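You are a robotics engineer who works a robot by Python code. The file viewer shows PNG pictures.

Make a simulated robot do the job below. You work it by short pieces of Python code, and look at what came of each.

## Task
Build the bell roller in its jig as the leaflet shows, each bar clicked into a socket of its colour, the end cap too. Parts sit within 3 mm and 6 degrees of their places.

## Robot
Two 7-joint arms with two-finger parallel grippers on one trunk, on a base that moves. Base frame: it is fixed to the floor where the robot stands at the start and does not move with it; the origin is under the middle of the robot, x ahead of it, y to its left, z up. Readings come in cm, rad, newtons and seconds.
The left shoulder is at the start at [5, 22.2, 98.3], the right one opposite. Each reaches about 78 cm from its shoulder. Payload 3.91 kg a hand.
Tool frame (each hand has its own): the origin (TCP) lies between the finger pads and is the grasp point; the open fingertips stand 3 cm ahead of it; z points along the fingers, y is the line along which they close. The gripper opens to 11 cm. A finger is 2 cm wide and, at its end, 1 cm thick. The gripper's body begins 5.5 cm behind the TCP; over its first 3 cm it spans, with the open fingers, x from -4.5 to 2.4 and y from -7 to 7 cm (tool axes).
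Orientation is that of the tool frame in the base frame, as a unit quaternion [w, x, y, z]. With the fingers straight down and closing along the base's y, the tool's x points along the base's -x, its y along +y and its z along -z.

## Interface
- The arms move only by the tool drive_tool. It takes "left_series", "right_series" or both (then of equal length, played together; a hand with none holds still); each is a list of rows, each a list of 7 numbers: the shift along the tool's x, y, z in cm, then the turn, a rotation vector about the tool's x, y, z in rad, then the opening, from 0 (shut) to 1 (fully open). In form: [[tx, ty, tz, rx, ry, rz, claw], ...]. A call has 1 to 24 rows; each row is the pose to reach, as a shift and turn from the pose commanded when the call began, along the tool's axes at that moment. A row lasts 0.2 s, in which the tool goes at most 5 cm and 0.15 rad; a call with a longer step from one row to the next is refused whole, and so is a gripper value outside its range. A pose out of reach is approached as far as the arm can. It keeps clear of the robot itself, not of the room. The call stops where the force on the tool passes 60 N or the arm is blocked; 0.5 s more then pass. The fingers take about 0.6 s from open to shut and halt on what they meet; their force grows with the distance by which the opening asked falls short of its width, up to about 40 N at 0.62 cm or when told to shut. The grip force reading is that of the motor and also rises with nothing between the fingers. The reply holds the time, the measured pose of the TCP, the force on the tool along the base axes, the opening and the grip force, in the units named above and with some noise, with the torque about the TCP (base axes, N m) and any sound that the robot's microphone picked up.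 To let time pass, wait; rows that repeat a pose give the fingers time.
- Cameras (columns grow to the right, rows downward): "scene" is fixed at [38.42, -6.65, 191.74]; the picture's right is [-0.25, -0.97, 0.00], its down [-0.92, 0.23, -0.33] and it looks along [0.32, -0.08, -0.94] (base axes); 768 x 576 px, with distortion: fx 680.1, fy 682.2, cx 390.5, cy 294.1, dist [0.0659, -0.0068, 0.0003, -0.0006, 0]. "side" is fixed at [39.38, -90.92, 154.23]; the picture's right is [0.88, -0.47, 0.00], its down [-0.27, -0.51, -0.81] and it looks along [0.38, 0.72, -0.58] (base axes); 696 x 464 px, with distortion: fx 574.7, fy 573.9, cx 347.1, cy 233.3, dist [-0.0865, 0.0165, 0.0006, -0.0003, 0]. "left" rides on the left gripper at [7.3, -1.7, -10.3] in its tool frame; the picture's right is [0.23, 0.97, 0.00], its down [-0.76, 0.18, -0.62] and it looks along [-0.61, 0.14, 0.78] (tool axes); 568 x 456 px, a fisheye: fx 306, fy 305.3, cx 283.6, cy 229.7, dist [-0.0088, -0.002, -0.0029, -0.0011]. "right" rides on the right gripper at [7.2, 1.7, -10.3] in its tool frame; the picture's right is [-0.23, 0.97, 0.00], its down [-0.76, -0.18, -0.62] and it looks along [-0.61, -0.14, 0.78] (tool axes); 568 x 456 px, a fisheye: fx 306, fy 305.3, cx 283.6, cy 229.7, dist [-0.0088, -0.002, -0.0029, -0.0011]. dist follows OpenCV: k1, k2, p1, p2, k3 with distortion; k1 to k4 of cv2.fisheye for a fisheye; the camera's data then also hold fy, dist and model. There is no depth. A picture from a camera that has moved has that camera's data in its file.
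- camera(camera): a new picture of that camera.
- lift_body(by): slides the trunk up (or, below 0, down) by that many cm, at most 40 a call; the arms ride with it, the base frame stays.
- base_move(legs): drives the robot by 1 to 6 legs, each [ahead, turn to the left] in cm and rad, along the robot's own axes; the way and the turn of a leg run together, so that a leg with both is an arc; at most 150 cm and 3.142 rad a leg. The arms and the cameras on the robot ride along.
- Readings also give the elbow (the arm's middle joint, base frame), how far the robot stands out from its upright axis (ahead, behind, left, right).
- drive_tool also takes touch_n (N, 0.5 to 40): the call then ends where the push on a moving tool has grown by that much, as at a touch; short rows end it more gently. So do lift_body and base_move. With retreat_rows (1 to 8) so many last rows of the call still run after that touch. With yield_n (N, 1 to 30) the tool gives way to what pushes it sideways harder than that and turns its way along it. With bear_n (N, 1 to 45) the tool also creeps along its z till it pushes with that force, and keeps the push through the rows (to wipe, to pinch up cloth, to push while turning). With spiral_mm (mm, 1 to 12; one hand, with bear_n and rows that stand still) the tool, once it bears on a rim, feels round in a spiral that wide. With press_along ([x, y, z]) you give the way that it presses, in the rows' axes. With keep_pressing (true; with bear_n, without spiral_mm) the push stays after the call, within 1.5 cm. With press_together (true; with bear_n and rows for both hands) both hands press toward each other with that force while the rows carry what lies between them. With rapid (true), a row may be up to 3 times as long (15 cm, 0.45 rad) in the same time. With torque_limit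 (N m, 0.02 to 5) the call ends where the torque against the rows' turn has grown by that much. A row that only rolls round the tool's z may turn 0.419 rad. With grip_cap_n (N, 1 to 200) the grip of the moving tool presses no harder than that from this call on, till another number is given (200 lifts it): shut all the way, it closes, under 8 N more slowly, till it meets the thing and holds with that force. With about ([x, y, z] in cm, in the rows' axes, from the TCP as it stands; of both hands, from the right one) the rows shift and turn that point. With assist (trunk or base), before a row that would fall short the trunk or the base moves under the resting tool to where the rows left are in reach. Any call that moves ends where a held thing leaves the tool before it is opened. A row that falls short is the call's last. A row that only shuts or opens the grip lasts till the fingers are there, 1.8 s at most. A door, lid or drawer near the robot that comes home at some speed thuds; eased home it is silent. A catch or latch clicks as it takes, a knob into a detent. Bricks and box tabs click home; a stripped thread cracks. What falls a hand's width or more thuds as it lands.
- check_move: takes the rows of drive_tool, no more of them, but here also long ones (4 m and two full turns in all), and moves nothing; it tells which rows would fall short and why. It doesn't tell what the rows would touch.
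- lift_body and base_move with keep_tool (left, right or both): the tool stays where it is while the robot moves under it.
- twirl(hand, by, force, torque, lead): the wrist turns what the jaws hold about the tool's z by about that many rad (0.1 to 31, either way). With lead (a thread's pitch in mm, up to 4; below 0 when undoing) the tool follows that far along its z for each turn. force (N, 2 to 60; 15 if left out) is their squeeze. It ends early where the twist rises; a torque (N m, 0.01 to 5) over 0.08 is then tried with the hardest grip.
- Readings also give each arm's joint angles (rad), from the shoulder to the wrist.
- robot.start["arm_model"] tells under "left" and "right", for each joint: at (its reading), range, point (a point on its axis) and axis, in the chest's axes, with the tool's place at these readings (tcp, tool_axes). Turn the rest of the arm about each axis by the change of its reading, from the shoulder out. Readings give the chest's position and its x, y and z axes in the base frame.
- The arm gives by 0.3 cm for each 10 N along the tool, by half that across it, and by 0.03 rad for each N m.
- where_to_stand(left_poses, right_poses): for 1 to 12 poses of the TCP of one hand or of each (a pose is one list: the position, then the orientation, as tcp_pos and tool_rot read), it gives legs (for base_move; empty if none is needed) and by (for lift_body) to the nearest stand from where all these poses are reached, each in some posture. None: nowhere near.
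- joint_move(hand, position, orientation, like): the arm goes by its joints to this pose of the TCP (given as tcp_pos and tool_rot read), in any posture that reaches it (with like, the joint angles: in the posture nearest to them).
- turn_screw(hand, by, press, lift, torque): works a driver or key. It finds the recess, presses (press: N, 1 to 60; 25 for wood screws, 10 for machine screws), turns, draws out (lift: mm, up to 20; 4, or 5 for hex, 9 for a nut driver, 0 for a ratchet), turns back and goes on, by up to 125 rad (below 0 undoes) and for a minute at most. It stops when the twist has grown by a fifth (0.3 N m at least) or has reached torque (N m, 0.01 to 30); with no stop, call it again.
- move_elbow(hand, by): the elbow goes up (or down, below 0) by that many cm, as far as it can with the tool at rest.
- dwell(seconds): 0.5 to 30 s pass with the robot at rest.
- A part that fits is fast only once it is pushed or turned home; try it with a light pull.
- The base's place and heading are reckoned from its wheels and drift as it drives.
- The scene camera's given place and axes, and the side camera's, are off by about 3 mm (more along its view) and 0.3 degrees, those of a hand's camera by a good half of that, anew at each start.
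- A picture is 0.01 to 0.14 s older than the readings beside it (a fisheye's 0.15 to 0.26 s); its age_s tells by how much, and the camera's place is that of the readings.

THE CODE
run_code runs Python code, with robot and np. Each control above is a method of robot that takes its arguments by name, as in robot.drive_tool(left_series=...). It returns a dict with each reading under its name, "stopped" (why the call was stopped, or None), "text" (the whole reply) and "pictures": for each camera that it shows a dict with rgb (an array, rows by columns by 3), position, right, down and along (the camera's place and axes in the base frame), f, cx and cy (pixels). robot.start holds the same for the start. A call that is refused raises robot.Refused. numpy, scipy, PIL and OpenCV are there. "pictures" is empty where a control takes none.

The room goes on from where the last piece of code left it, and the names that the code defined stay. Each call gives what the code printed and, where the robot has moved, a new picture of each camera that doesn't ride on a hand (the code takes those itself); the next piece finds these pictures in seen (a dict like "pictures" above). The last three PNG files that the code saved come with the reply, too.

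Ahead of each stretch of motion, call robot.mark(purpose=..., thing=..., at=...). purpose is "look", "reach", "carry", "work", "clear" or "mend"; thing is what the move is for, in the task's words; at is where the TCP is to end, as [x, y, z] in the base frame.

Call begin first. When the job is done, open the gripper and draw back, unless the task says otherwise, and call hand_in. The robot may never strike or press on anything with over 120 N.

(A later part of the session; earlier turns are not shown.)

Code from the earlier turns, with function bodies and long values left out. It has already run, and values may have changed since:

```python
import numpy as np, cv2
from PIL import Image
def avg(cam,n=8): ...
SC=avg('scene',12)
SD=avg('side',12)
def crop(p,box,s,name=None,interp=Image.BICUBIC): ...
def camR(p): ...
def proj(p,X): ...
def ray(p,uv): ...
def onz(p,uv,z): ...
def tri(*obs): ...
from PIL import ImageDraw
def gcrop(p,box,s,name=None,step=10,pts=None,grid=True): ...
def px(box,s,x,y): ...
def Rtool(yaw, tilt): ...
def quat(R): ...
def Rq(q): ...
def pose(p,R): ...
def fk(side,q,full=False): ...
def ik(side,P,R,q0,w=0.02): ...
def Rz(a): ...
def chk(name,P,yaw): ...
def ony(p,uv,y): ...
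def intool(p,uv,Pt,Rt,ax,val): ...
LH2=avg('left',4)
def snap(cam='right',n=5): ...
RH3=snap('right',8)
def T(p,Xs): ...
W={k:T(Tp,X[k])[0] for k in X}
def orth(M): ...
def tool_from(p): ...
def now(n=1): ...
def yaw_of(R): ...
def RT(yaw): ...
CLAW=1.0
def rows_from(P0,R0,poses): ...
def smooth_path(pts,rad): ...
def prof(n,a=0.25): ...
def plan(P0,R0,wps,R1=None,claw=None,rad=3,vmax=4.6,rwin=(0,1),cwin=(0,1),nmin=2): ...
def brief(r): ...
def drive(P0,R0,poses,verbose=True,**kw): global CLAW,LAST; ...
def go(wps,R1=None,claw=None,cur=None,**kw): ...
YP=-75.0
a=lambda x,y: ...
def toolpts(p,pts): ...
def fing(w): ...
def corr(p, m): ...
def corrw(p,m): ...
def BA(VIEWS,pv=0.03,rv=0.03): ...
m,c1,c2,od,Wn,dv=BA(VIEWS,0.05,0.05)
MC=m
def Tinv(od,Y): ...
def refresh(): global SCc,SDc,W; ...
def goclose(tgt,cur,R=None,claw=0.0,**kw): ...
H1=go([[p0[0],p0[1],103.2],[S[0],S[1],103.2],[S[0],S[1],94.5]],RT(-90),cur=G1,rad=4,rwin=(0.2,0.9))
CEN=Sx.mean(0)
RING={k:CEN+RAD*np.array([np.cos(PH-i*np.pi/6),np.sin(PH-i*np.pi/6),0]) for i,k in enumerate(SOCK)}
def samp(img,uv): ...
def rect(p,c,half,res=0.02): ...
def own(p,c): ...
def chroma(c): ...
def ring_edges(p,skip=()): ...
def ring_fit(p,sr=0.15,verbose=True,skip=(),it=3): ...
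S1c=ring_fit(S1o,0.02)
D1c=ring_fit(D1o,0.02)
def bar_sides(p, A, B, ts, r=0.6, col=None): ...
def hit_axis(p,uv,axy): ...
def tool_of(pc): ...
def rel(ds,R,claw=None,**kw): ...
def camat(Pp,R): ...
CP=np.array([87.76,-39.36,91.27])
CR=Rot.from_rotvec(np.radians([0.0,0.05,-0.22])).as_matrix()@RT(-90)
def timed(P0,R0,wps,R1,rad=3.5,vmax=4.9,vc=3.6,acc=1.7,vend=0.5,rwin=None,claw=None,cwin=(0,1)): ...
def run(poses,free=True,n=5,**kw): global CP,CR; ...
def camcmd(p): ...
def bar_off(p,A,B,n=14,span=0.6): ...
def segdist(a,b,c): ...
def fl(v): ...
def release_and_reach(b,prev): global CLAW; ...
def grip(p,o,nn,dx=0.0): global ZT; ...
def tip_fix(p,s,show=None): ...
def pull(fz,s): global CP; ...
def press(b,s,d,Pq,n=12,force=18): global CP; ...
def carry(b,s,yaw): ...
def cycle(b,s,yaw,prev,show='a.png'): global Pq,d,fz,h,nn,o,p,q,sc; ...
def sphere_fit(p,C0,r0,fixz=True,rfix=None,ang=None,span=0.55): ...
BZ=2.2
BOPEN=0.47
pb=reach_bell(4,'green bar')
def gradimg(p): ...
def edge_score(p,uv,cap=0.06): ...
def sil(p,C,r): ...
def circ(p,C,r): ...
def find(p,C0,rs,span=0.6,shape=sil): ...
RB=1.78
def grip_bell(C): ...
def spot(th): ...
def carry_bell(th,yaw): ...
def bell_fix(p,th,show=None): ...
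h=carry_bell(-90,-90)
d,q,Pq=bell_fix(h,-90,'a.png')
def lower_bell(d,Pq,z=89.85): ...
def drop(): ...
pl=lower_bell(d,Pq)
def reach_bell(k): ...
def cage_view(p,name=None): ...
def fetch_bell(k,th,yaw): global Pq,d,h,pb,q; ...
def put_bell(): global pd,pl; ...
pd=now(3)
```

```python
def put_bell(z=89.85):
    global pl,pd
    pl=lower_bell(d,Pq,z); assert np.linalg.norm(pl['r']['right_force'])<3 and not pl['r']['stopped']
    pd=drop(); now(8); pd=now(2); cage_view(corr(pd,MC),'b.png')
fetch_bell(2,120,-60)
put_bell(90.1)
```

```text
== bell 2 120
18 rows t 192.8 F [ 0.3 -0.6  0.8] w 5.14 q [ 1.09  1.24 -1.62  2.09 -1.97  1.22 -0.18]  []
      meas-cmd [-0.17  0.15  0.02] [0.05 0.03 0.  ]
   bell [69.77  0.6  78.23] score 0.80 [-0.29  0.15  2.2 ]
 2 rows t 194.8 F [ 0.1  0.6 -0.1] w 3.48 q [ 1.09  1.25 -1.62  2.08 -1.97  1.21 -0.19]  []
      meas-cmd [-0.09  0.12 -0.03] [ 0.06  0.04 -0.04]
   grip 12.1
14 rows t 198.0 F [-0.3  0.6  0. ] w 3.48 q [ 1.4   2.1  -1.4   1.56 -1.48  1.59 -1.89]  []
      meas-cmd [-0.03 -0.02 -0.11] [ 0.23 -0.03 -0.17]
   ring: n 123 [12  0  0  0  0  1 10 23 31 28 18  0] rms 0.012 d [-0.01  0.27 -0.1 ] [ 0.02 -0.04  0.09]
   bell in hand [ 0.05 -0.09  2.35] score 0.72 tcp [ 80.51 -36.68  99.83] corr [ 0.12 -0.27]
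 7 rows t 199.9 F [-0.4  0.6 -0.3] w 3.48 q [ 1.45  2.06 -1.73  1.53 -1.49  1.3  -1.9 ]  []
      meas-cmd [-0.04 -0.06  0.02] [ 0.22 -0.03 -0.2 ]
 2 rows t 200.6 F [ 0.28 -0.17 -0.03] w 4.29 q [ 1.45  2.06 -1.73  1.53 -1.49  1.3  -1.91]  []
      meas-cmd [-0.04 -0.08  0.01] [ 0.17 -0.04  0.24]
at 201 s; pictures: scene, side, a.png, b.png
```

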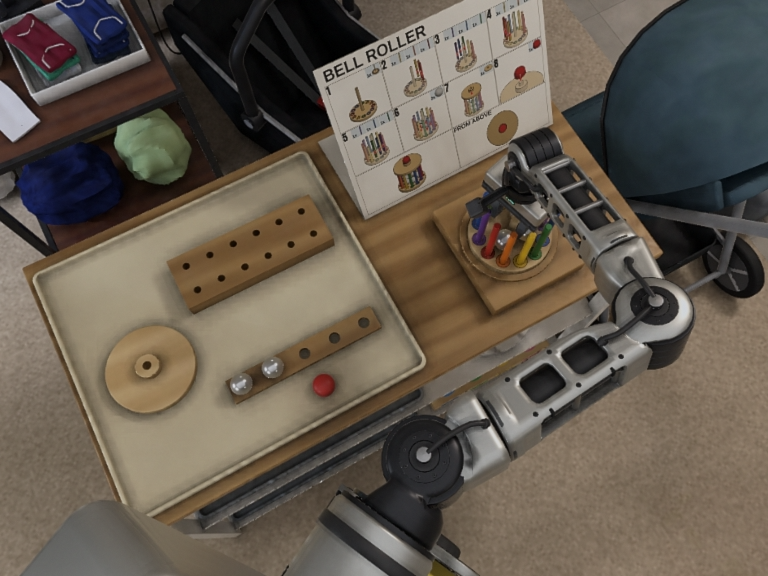

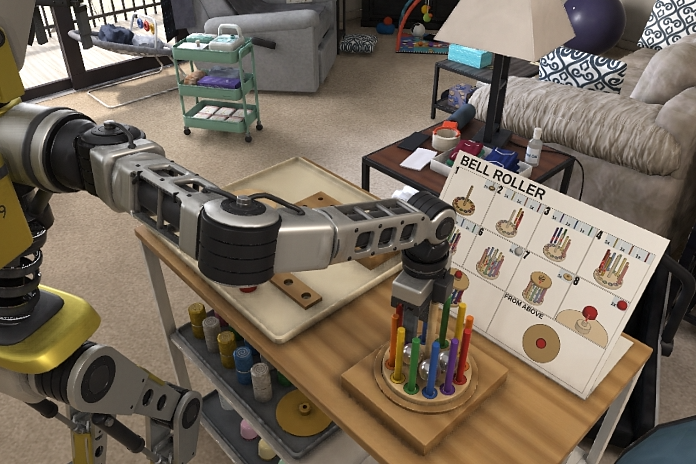

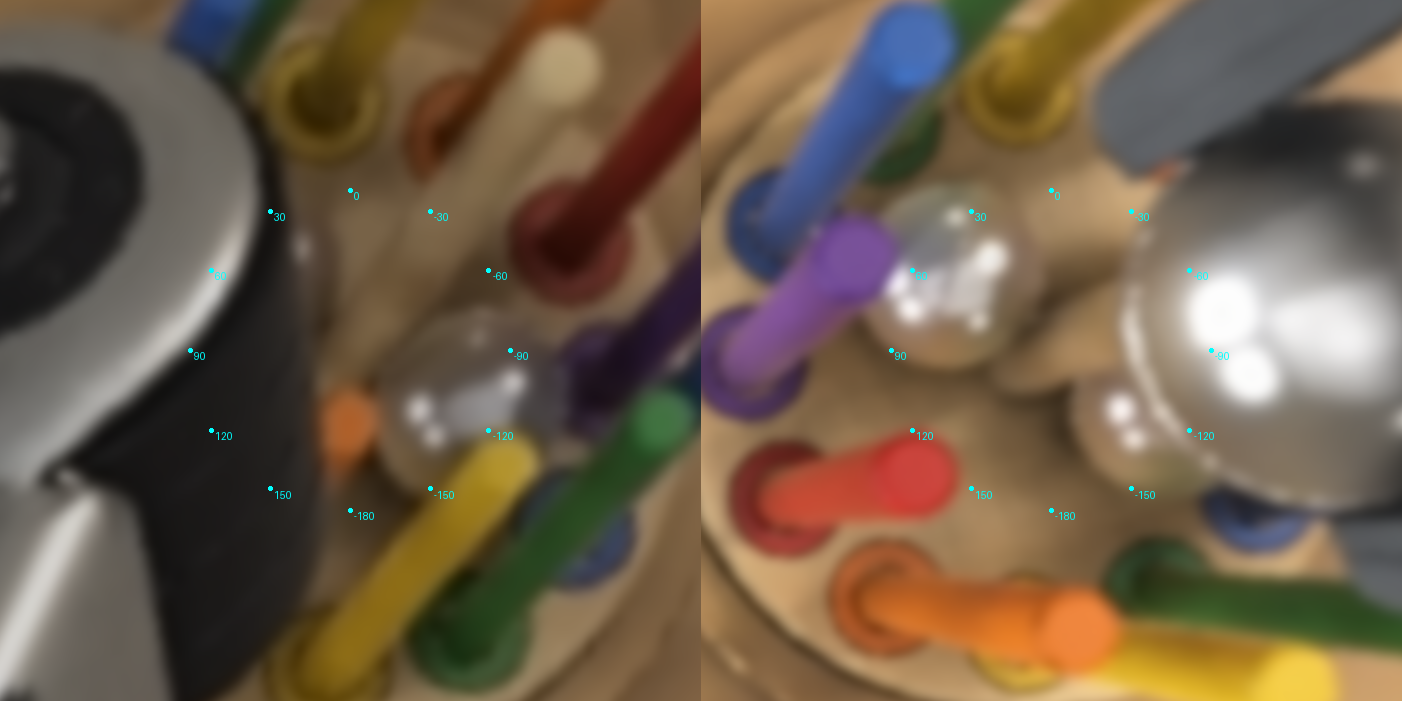

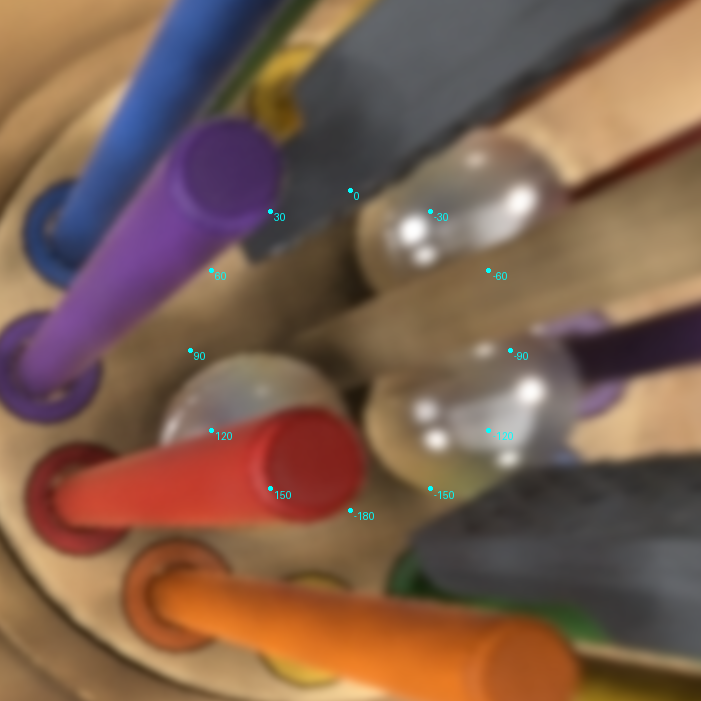

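```python
fetch_bell(1,60,-120)
put_bell(90.1)
```

```text
== bell 1 60
18 rows t 205.1 F [ 0.  -0.1  0.6] w 5.11 q [ 1.09  1.06 -1.57  2.03 -1.98  1.3  -0.08]  []
      meas-cmd [ 0.01 -0.03  0.04] [ 0.12 -0.14  0.2 ]
   bell [68.11  6.55 78.23] score 0.86 [0.11 0.1  2.21]
 2 rows t 207.2 F [0.3 0.  0.1] w 3.46 q [ 1.09  1.06 -1.57  2.02 -1.98  1.3  -0.08]  []
      meas-cmd [-0.04 -0.06  0.03] [ 0.1  -0.13  0.12]
   grip 11.8
15 rows t 210.7 F [-0.6  0.1  0.2] w 3.46 q [ 1.39  2.   -1.4   1.42 -1.5   1.59 -0.88]  []
      meas-cmd [ 0.04  0.01 -0.11] [ 0.22 -0.02 -0.08]
   ring: n 126 [17  2  3  0  0  0 14  4  0 26 29 31] rms 0.016 d [ 0.26 -0.19 -0.  ] [-0.09  0.01  0.09]
   bell in hand [-0.11 -0.07  2.35] score 0.62 tcp [ 83.82 -37.09  99.95] corr [-0.25  0.19]
 7 rows t 212.6 F [ 0.1  0.5 -0.8] w 3.46 q [ 1.41  1.97 -1.71  1.43 -1.46  1.29 -0.88]  []
      meas-cmd [-0.12 -0.07 -0.04] [ 0.13 -0.06 -0.  ]
 2 rows t 213.5 F [-0.06 -0.01  0.07] w 4.25 q [ 1.41  1.97 -1.71  1.42 -1.46  1.29 -0.88]  []
      meas-cmd [-0.1  -0.09 -0.05] [ 0.13 -0.06 -0.02]
at 214 s; pictures: scene, side, a.png, b.png
```

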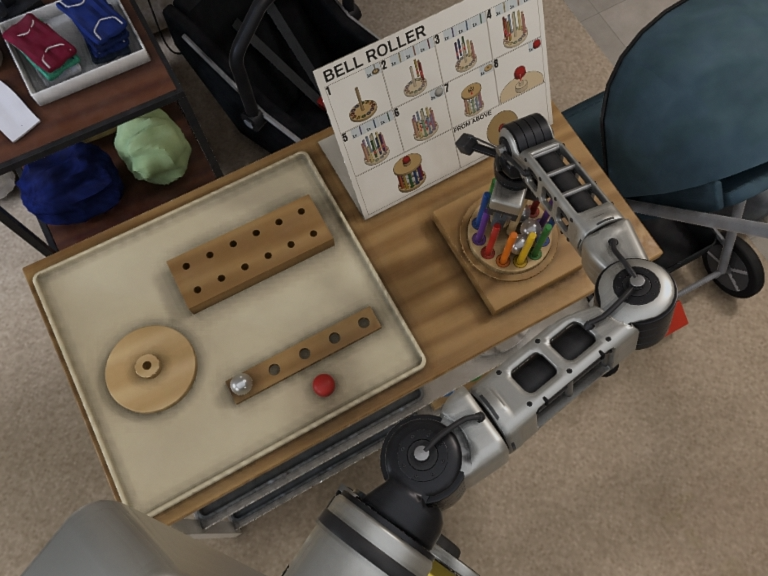

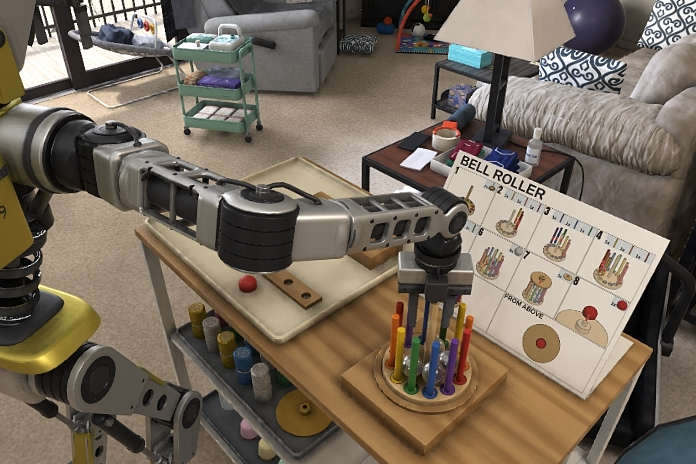

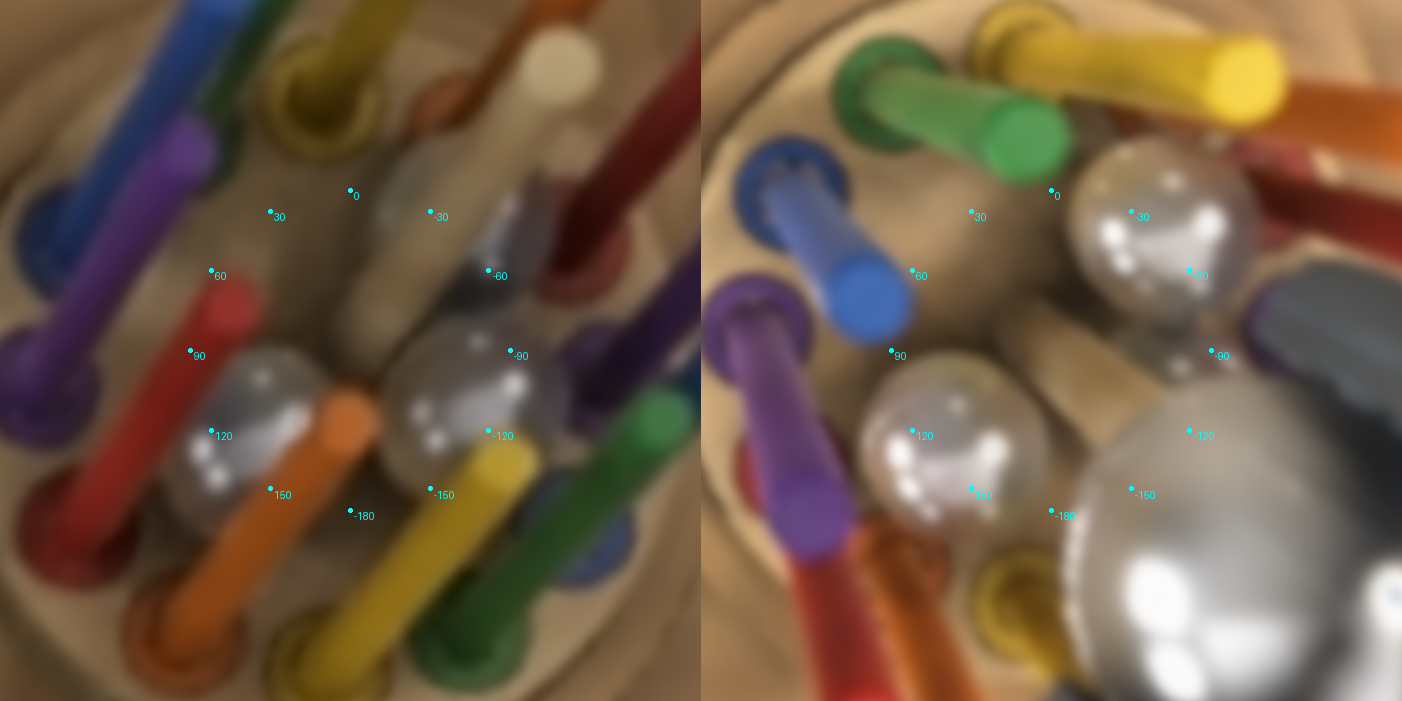

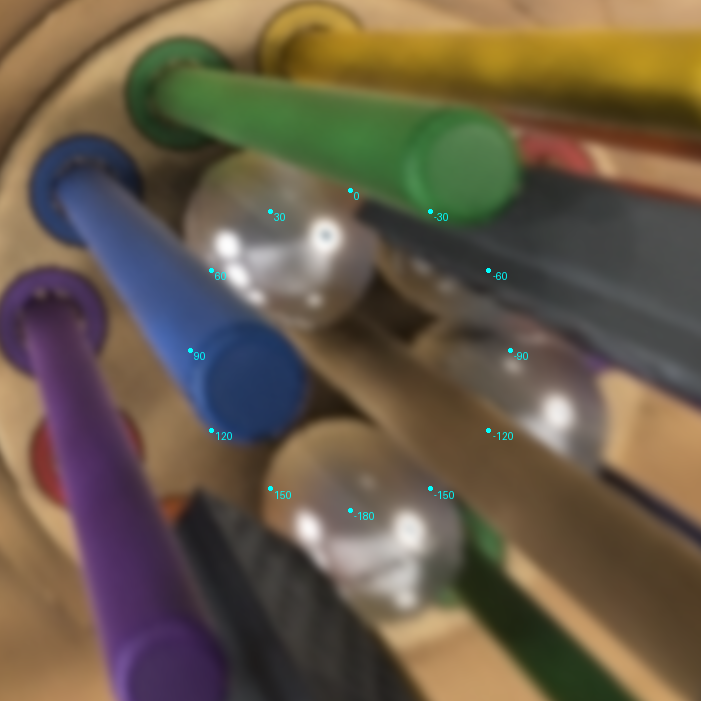

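```python
fetch_bell(0,120,-60)
put_bell(90.1)
```

```text
== bell 0 120
19 rows t 217.7 F [0.3 0.  1.3] w 5.17 q [ 1.1   0.87 -1.55  1.92 -1.98  1.37 -0.  ]  []
      meas-cmd [ 0.07 -0.02  0.23] [-0.   -0.26  0.2 ]
   bell [66.51 12.34 78.21] score 0.88 [0.31 0.06 2.25]
 2 rows t 219.7 F [-0.6 -0.7  0.2] w 3.46 q [ 1.1   0.85 -1.54  1.92 -1.98  1.37  0.  ]  []
      meas-cmd [-0.03 -0.1   0.13] [ 0.01 -0.22  0.16]
   grip 12.0
16 rows t 223.4 F [-0.4  0.7 -0.2] w 3.46 q [ 1.42  2.1  -1.4   1.56 -1.49  1.6  -1.89]  []
      meas-cmd [-0.06 -0.02  0.06] [ 0.25 -0.07 -0.04]
   ring: n 120 [10  0  0  0  3  0  8 19 31 32 17  0] rms 0.013 d [ 0.16  0.11 -0.13] [-0.03 -0.08  0.11]
   bell in hand [-0.32 -0.12  2.35] score 0.66 tcp [ 80.63 -36.88 100.02] corr [-0.08  0.1 ]
 7 rows t 225.3 F [ 0.  -1.1  0.4] w 3.46 q [ 1.46  2.07 -1.75  1.55 -1.5   1.29 -1.89]  []
      meas-cmd [-0.06 -0.14 -0.05] [ 0.08 -0.12 -0.14]
 2 rows t 226.0 F [ 0.44 -0.07  0.22] w 4.27 q [ 1.46  2.07 -1.75  1.55 -1.5   1.29 -1.89]  []
      meas-cmd [-0.06 -0.15 -0.  ] [ 0.08 -0.12 -0.14]
at 226 s; pictures: scene, side, a.png, b.png
```

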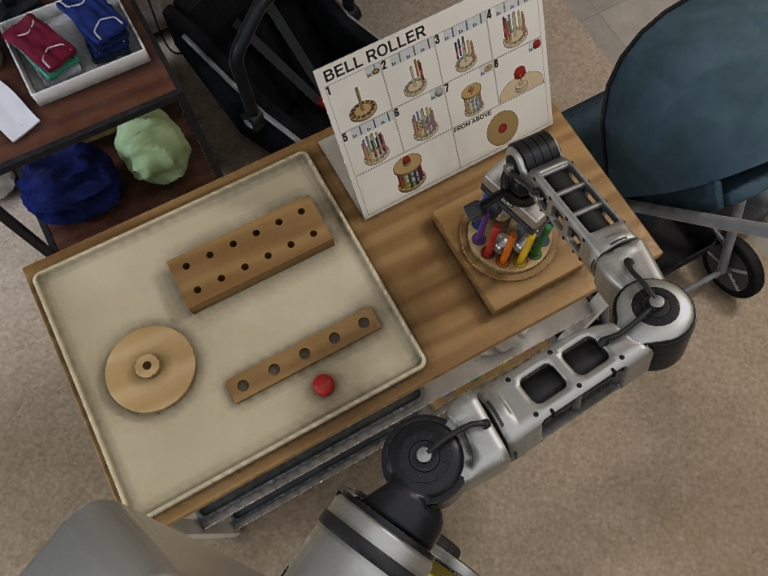

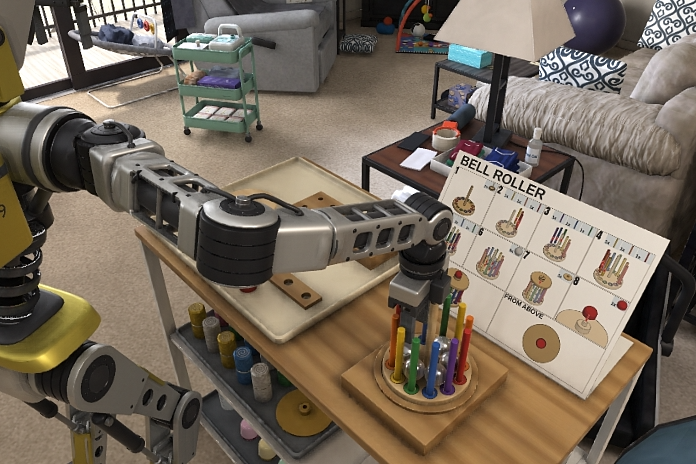

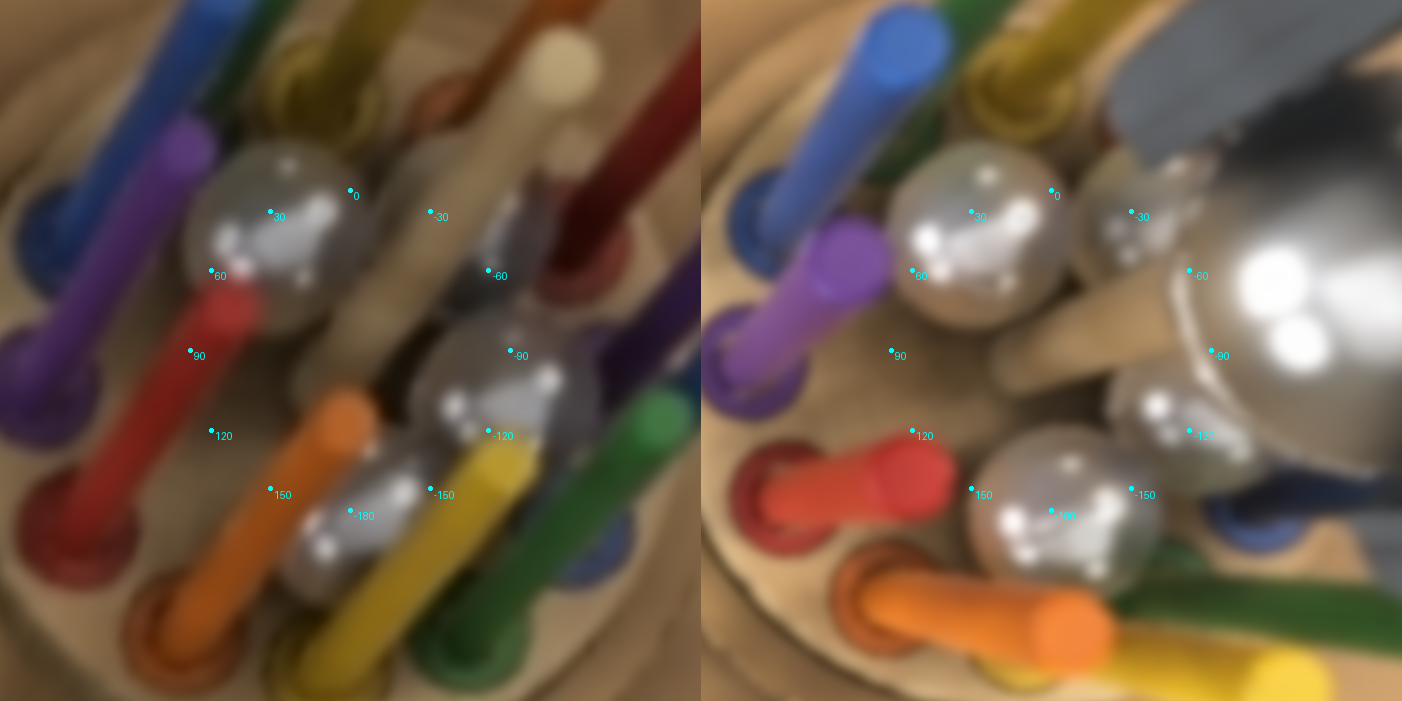

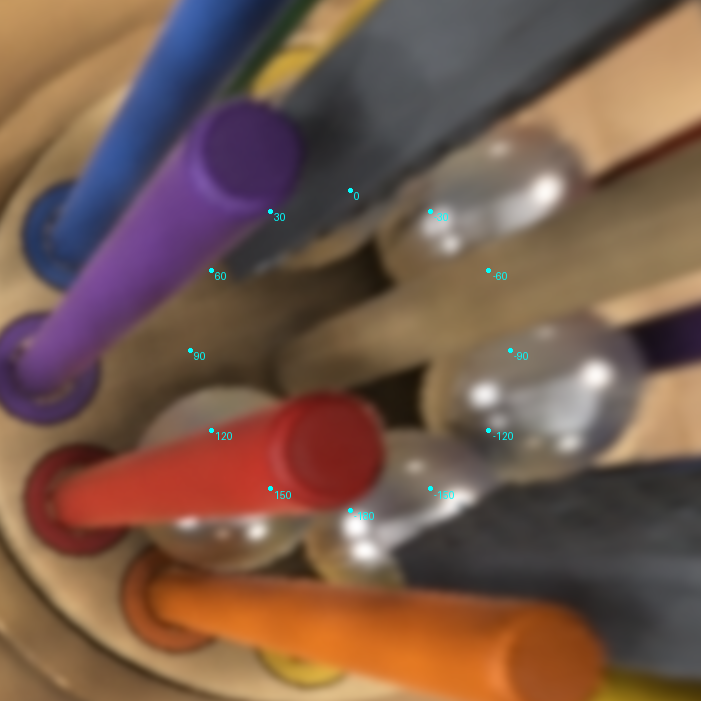

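```python
SCo,SDo=own(SC,c1),own(SD,c2); R3=corr(RH3,MC)
def multi(C0,rs,zs,views,span=0.3):
    best=(-9,)
    for z in zs:
        for r in rs:
            for dx in np.arange(-span,span+.01,0.1):
                for dy in np.arange(-span,span+.01,0.1):
                    C=np.r_[C0[:2]+[dx,dy],z]; s=np.mean([edge_score(p,circ(p,C,r),0.05) for p in views])
                    if s>best[0]: best=(s,C,r)
    return best
bd=multi(W['hub'],np.arange(7.2,7.8,0.1),np.arange(76.8,78.0,0.15),[SCo,SDo,R3]); print('disc top',bd)
bh=multi(W['hub'],np.arange(1.8,2.35,0.1),np.arange(78.6,79.6,0.15),[SCo,SDo,R3]); print('hub top',bh)
im1=gcrop(SDo,(210,180,285,235),12,pts=np.vstack([circ(SDo,bd[1],bd[2]),circ(SDo,bh[1],bh[2])[::2],circ(SDo,np.r_[bd[1][:2],76.0],bd[2])[::2]]))
im2=gcrop(SDo,(230,265,265,300),18,pts=np.vstack([circ(SDo,np.r_[W['cap'][:2],76.0],1.85)[::3],circ(SDo,np.r_[W['cap'][:2],78.0],1.85)[::3]]))
Wd=Image.new('RGB',(1540,660)); Wd.paste(im1,(0,0)); Wd.paste(im2,(905,0)); Wd.save('a.png')
crop(H1,(470,40,568,260),6).rotate(90,expand=True).save('b.png')
gcrop(LH2,(190,90,290,190),8,'c.png')
```

```text
disc top (np.float64(0.9002430789994286), array([73.18, 26.44, 77.55]), np.float64(7.3999999999999995))
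hub top (np.float64(0.7469536088773715), array([73.18, 26.54, 79.2 ]), np.float64(1.9000000000000001))
at 226 s; pictures: a.png, b.png, c.png
```

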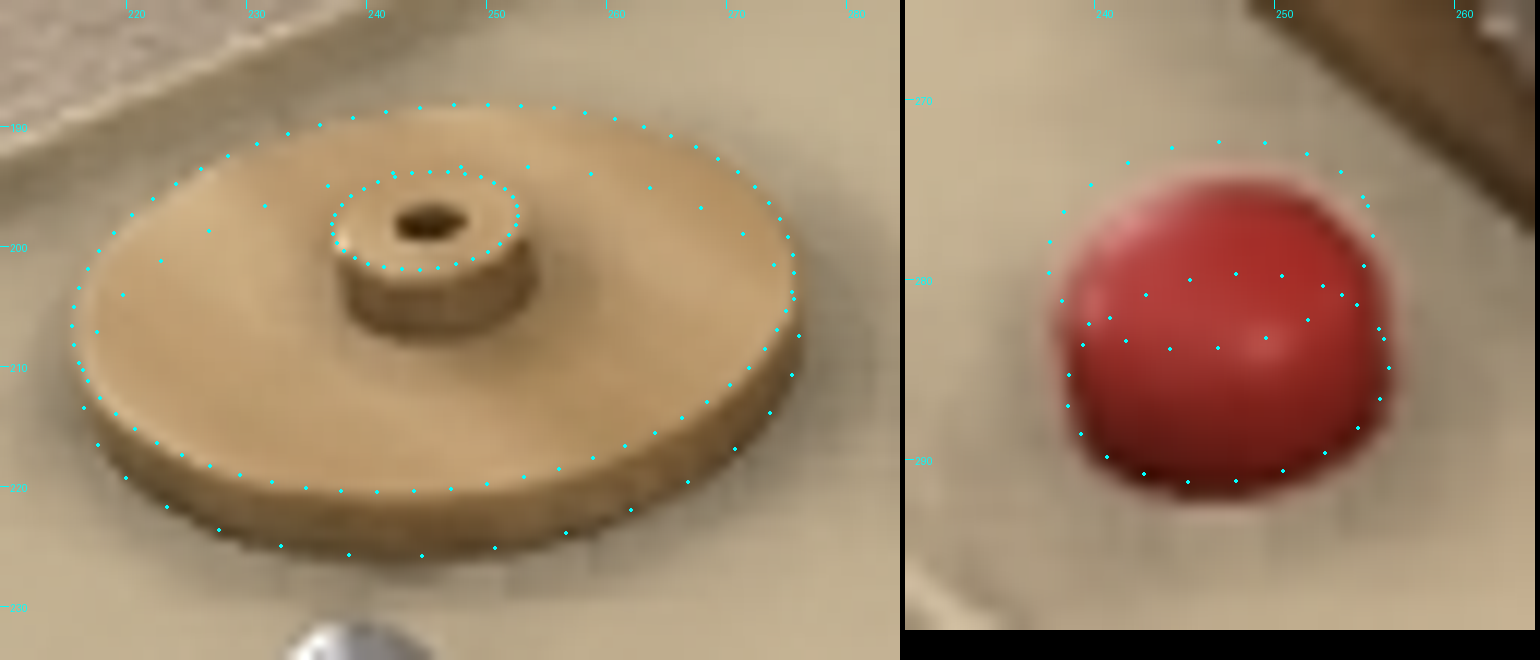

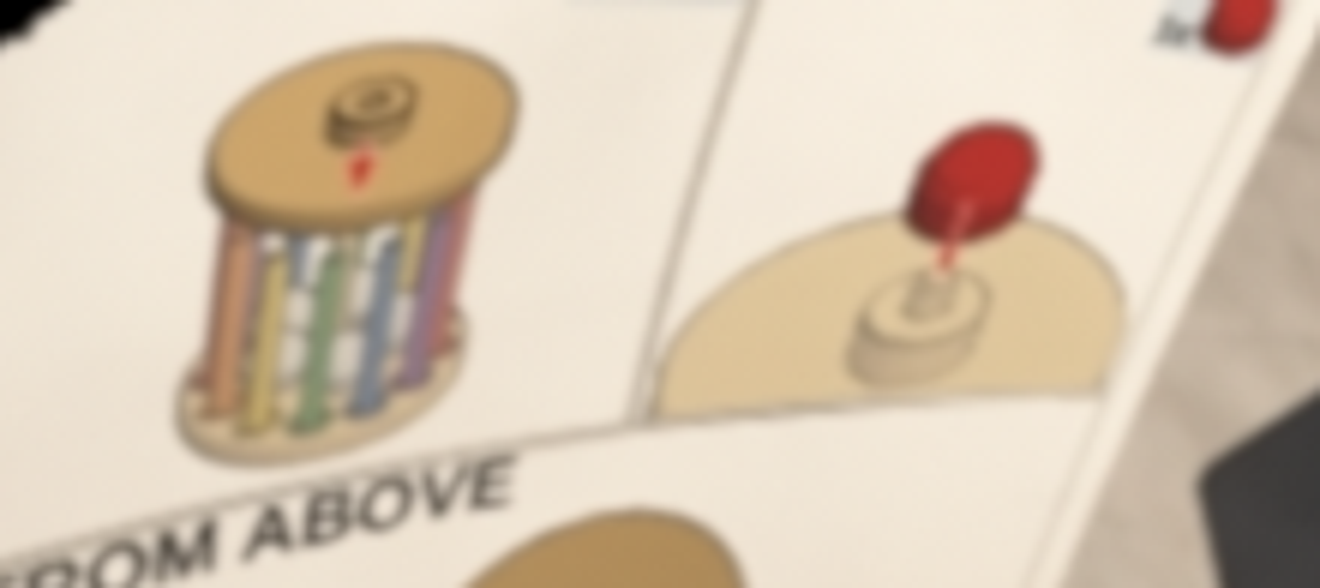

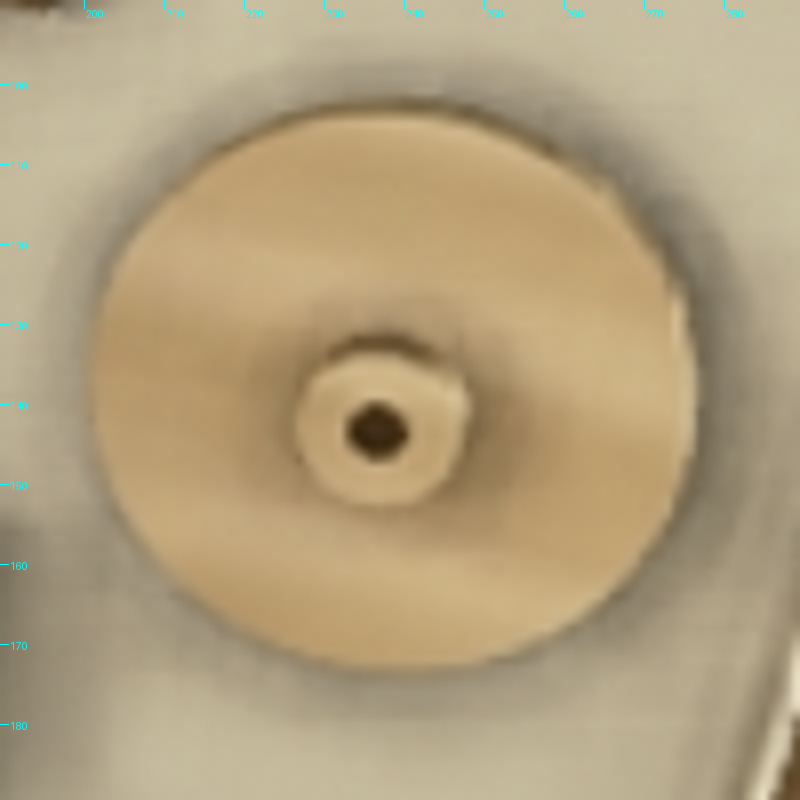

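```python
g=np.array([73.1,26.6,80.85])
robot.mark(purpose="reach",thing="top disc",at=fl(g))
ps=timed(CP,CR,[[CP[0],CP[1],101.0],[g[0]+0.25*(CP[0]-g[0]),g[1]+0.25*(CP[1]-g[1]),98.0],[g[0],g[1],90],g],RT(YP),rad=[3,6,5],vc=4.2,rwin=(10,8),claw=0.54,cwin=(0.2,0.6))
print(len(ps),robot.check_move(right_series=rows_from(CP,CR,ps[:24]))['text'])
ph=run(ps); qh=camcmd(ph)
s_,Ch,rh=find(qh,np.array([73.18,26.5,79.15]),[0.65,0.7,0.75,0.8],span=0.6,shape=circ); print('hole',s_,Ch,rh,CR.T@(Ch-CP))
s_,Ch2,rh2=find(qh,Ch,[1.85,1.9,1.95,2.0],span=0.18,shape=circ); print('hub',s_,Ch2,rh2)
s_,Cd,rd=find(qh,np.r_[Ch[:2],77.55],[7.3,7.4,7.5,7.6],span=0.24,shape=circ); print('disc',s_,Cd,rd)
gcrop(ph,(100,20,470,300),3.5,'a.png',pts=np.vstack([circ(qh,Ch,rh)[::3],circ(qh,Ch2,rh2)[::2],circ(qh,Cd,rd)]))
S2=own(snap('scene',4),c1); D2=own(snap('side',4),c2)
im1=gcrop(S2,(450,160,580,290),6); im2=gcrop(D2,(365,280,495,410),6); Wd=Image.new('RGB',(1560,780)); Wd.paste(im1,(0,0)); Wd.paste(im2,(780,0)); Wd.save('b.png')
S2c=ring_fit(S2,0.02); D2c=ring_fit(D2,0.02)
```

```text
21 every row is in reach
21 rows t 230.6 F [-0.4  0.3  0.3] w 5.92 q [ 1.2   0.39 -1.49  1.17 -1.87  1.39 -0.3 ]  []
      meas-cmd [-0.24  0.04 -0.08] [-0.07 -0.13  0.27]
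hole 0.9999959064045969 [73.26 26.66 79.15] 0.7 [-0.    0.21  1.68]
hub 0.7091100178387383 [73.22 26.74 79.15] 1.95
disc 0.5218698900417208 [73.24 26.7  77.55] 7.3
   ring: n 42 [ 0  0  0  0  0 17 12  1  1 11  0  0] rms 0.011 d [ 0.06  0.01 -0.2 ] [ 0.  0. -0.]
   ring: n 102 [ 0  3  9 23 22 20 17  8  0  0  0  0] rms 0.020 d [ 0.05  0.19 -0.16] [ 0.    0.01 -0.01]
at 231 s; pictures: scene, side, a.png, b.png
```

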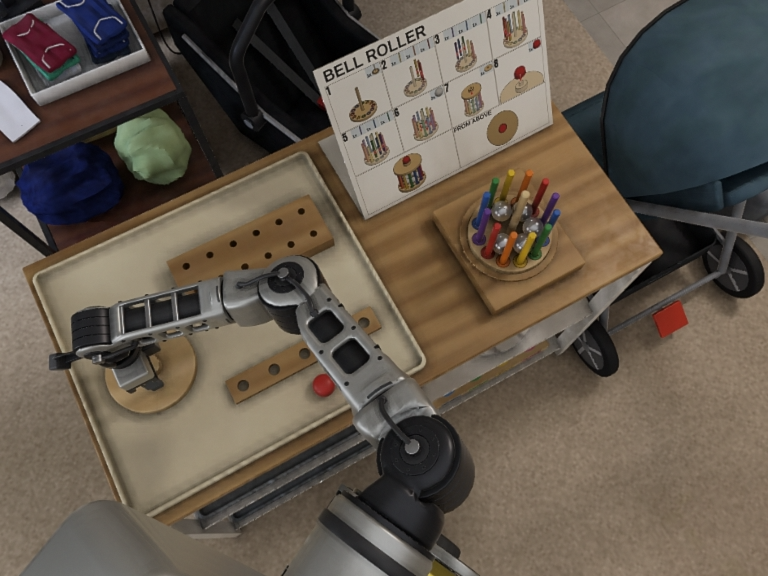

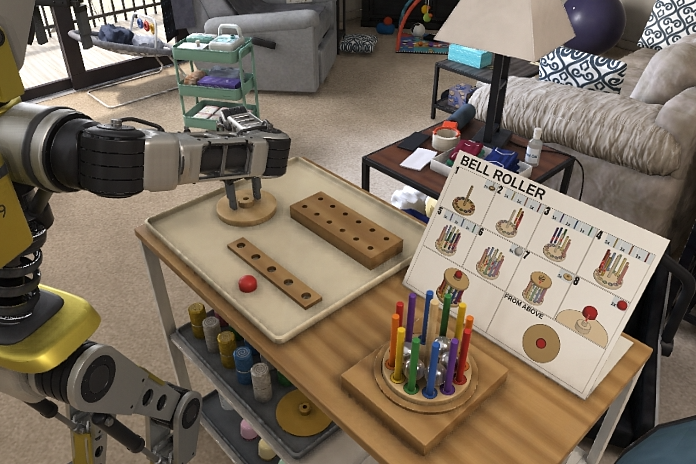

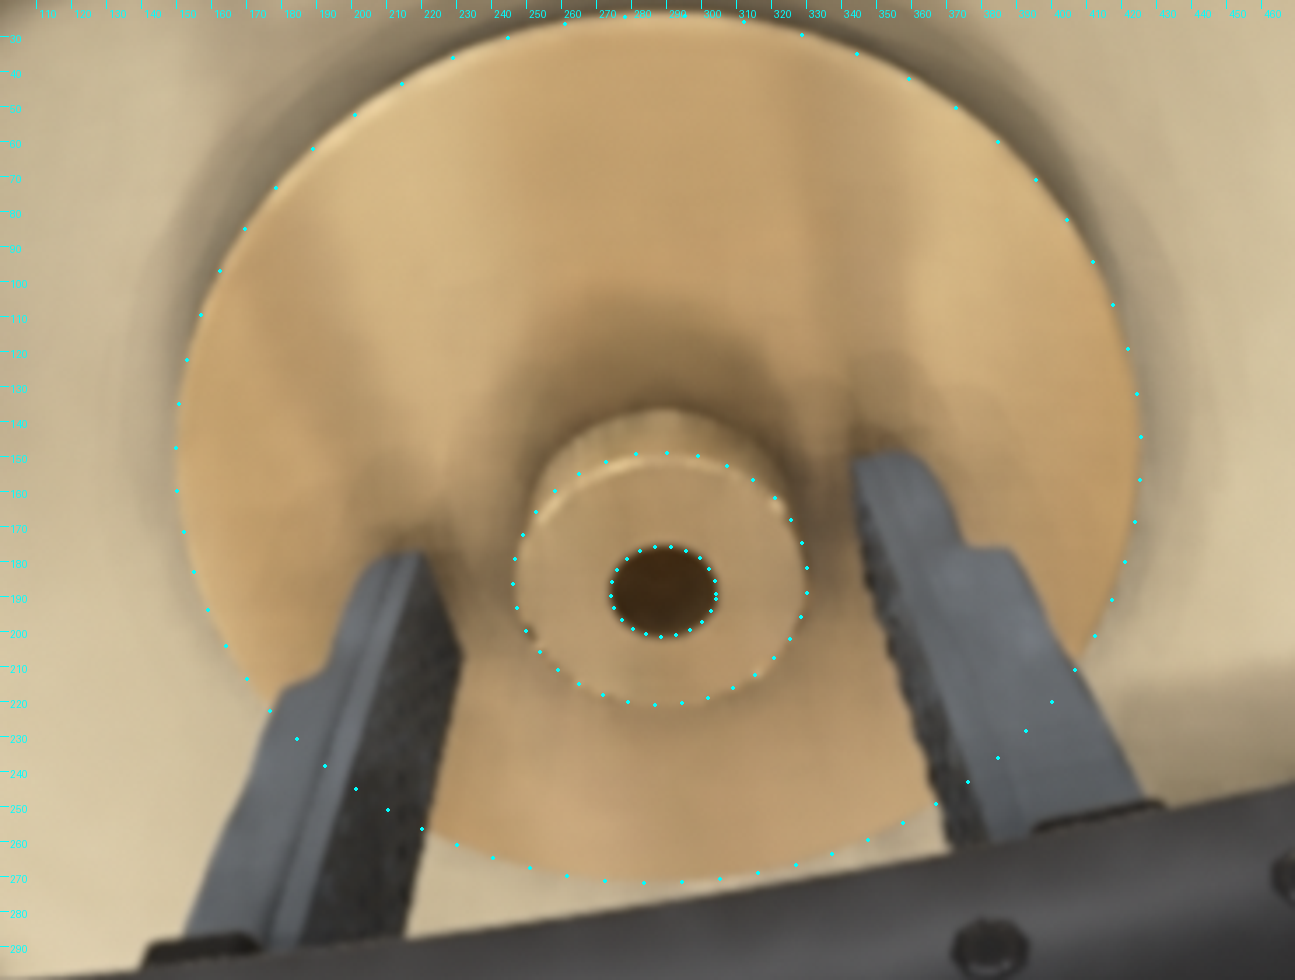

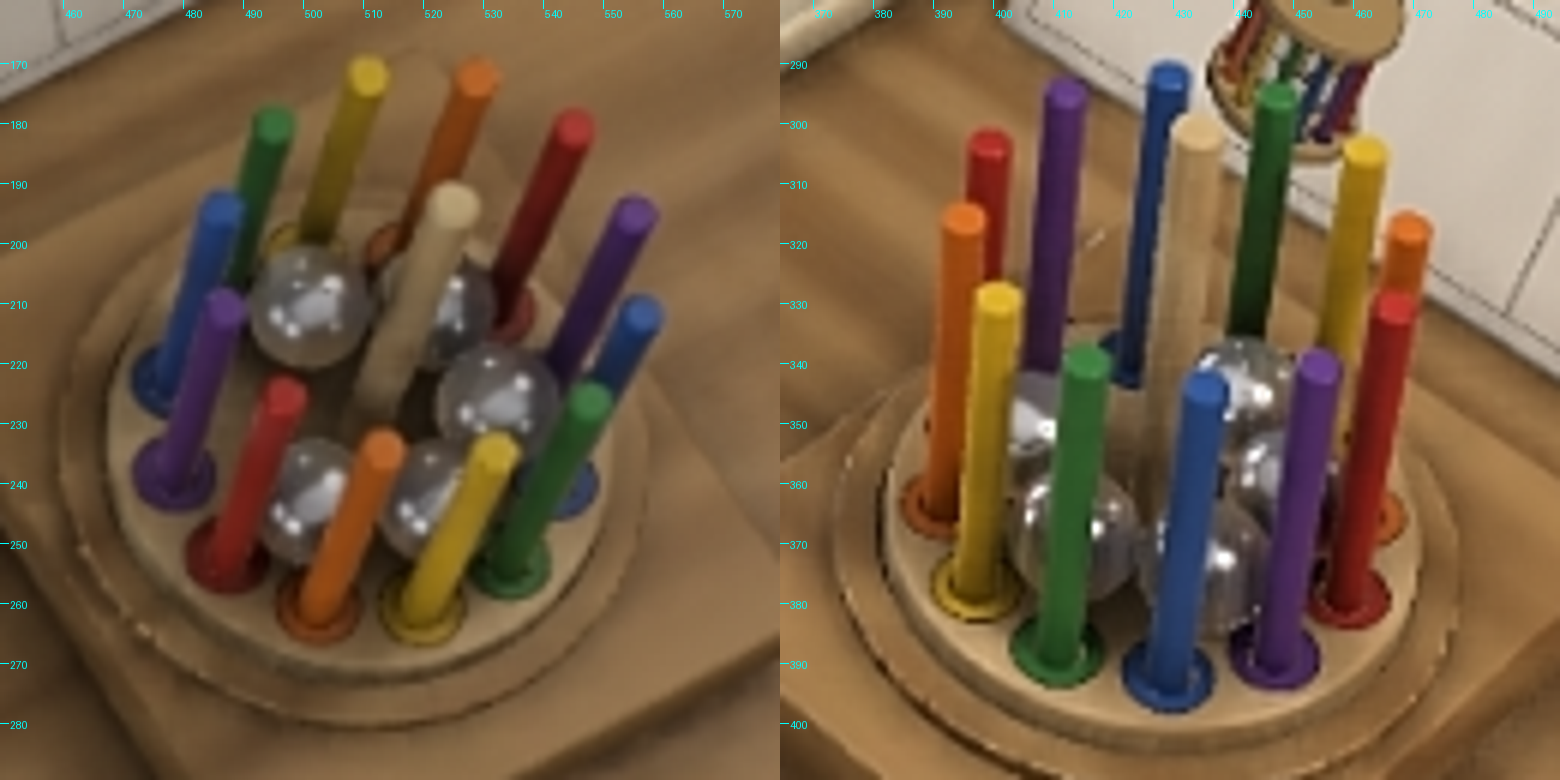

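```python
a=lambda x,y:px((450,160),6,x,y); b=lambda x,y:px((365,280),6,x-780,y)
TT={'Yf':(a(369,76),b(1365,153)),'Of':(a(477,78),b(1410,229)),'Rr':(a(574,129),b(1395,306)),'Pr':(a(635,216),b(1319,366)),'Br':(a(641,315),b(1207,386)),'Gr':(a(591,402),b(1087,359)),'Yn':(a(497,453),b(998,298)),'On':(a(383,449),b(963,218)),'Rl':(a(285,397),b(990,144)),'Pl':(a(224,309),b(1066,94)),'Bl':(a(220,212),b(1168,76)),'Gl':(a(273,126),b(1277,97)),'axle':(a(456,206),b(1198,130))}
Sq=dict(S1c); Dq=dict(D1c)
for k,(u,v) in TT.items():
    Y,e=tri((Sq,u),(Dq,v)); print(k,Y-np.r_[(RING[k] if k in RING else CEN)[:2],0])
    if k=='axle': AX=Y
t=np.r_[73.24,26.69,CP[2]-0.12]
pg=run([(t,CR,CLAW),(t,CR,0.0)],free=False,grip_cap_n=200); print(pg['r']['right_grip_force'])
assert 3.6<pg['r']['right_gripper_width']<4.2
ZG=np.mean([pg['tcp'][2],pg['r']['right_tcp_pos'][2],CP[2]-0.05]); print('grip z',ZG)
hz=94.75+1.6+(ZG-75.9)
robot.mark(purpose="carry",thing="top disc",at=fl([CEN[0],CEN[1],hz]))
a_=np.array([CP[0],CP[1],90.0]); e=np.array([CEN[0]-0.1,CEN[1]-0.05,hz]); mid=a_+0.4*(e-a_); mid[2]=hz+0.8
hd=run(timed(CP,CR,[a_,mid,e],RT(-80),rad=[5,8],vc=4.2,acc=1.3,rwin=(4,3)))
gcrop(hd,(0,0,568,330),2.6,'a.png',step=20)
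S3=snap('scene',5); D3=snap('side',5)
S3r=dict(S1c,rgb=S3['rgb']); D3r=dict(D1c,rgb=D3['rgb'])
im1=gcrop(S3r,(450,120,600,270),5); im2=gcrop(D3r,(360,230,510,380),5); Wd=Image.new('RGB',(1500,750)); Wd.paste(im1,(0,0)); Wd.paste(im2,(750,0)); Wd.save('b.png')
```

```text
Yf [-0.02 -0.06 91.49]
Of [ 0.03 -0.04 91.46]
Rr [ 0.02 -0.02 91.49]
Pr [-0.02 -0.03 91.49]
Br [ 0.02 -0.04 91.49]
Gr [-0.01 -0.05 91.55]
Yn [-0.05 -0.07 91.52]
On [-0.02 -0.05 91.51]
Rl [-0.03 -0.08 91.49]
Pl [ 0.02 -0.03 91.39]
Bl [-0.04  0.03 91.41]
Gl [-0.02  0.02 91.44]
axle [-0.07 -0.08 94.81]
 2 rows t 231.7 F [0.2 0.2 1. ] w 3.93 q [ 1.2   0.39 -1.48  1.16 -1.87  1.38 -0.31]  []
      meas-cmd [-0.15  0.01 -0.02] [ 0.04 -0.28 -0.22]
39.4
grip z 80.68400642683224
20 rows t 236.1 F [ 0.3 -0.1 -2.2] w 3.93 q [ 1.45  2.06 -1.39  1.42 -1.52  1.65 -1.64]  []
      meas-cmd [-0.09 -0.01 -0.24] [ 0.14 -0.07 -0.14]
at 236 s; pictures: scene, side, a.png, b.png
```

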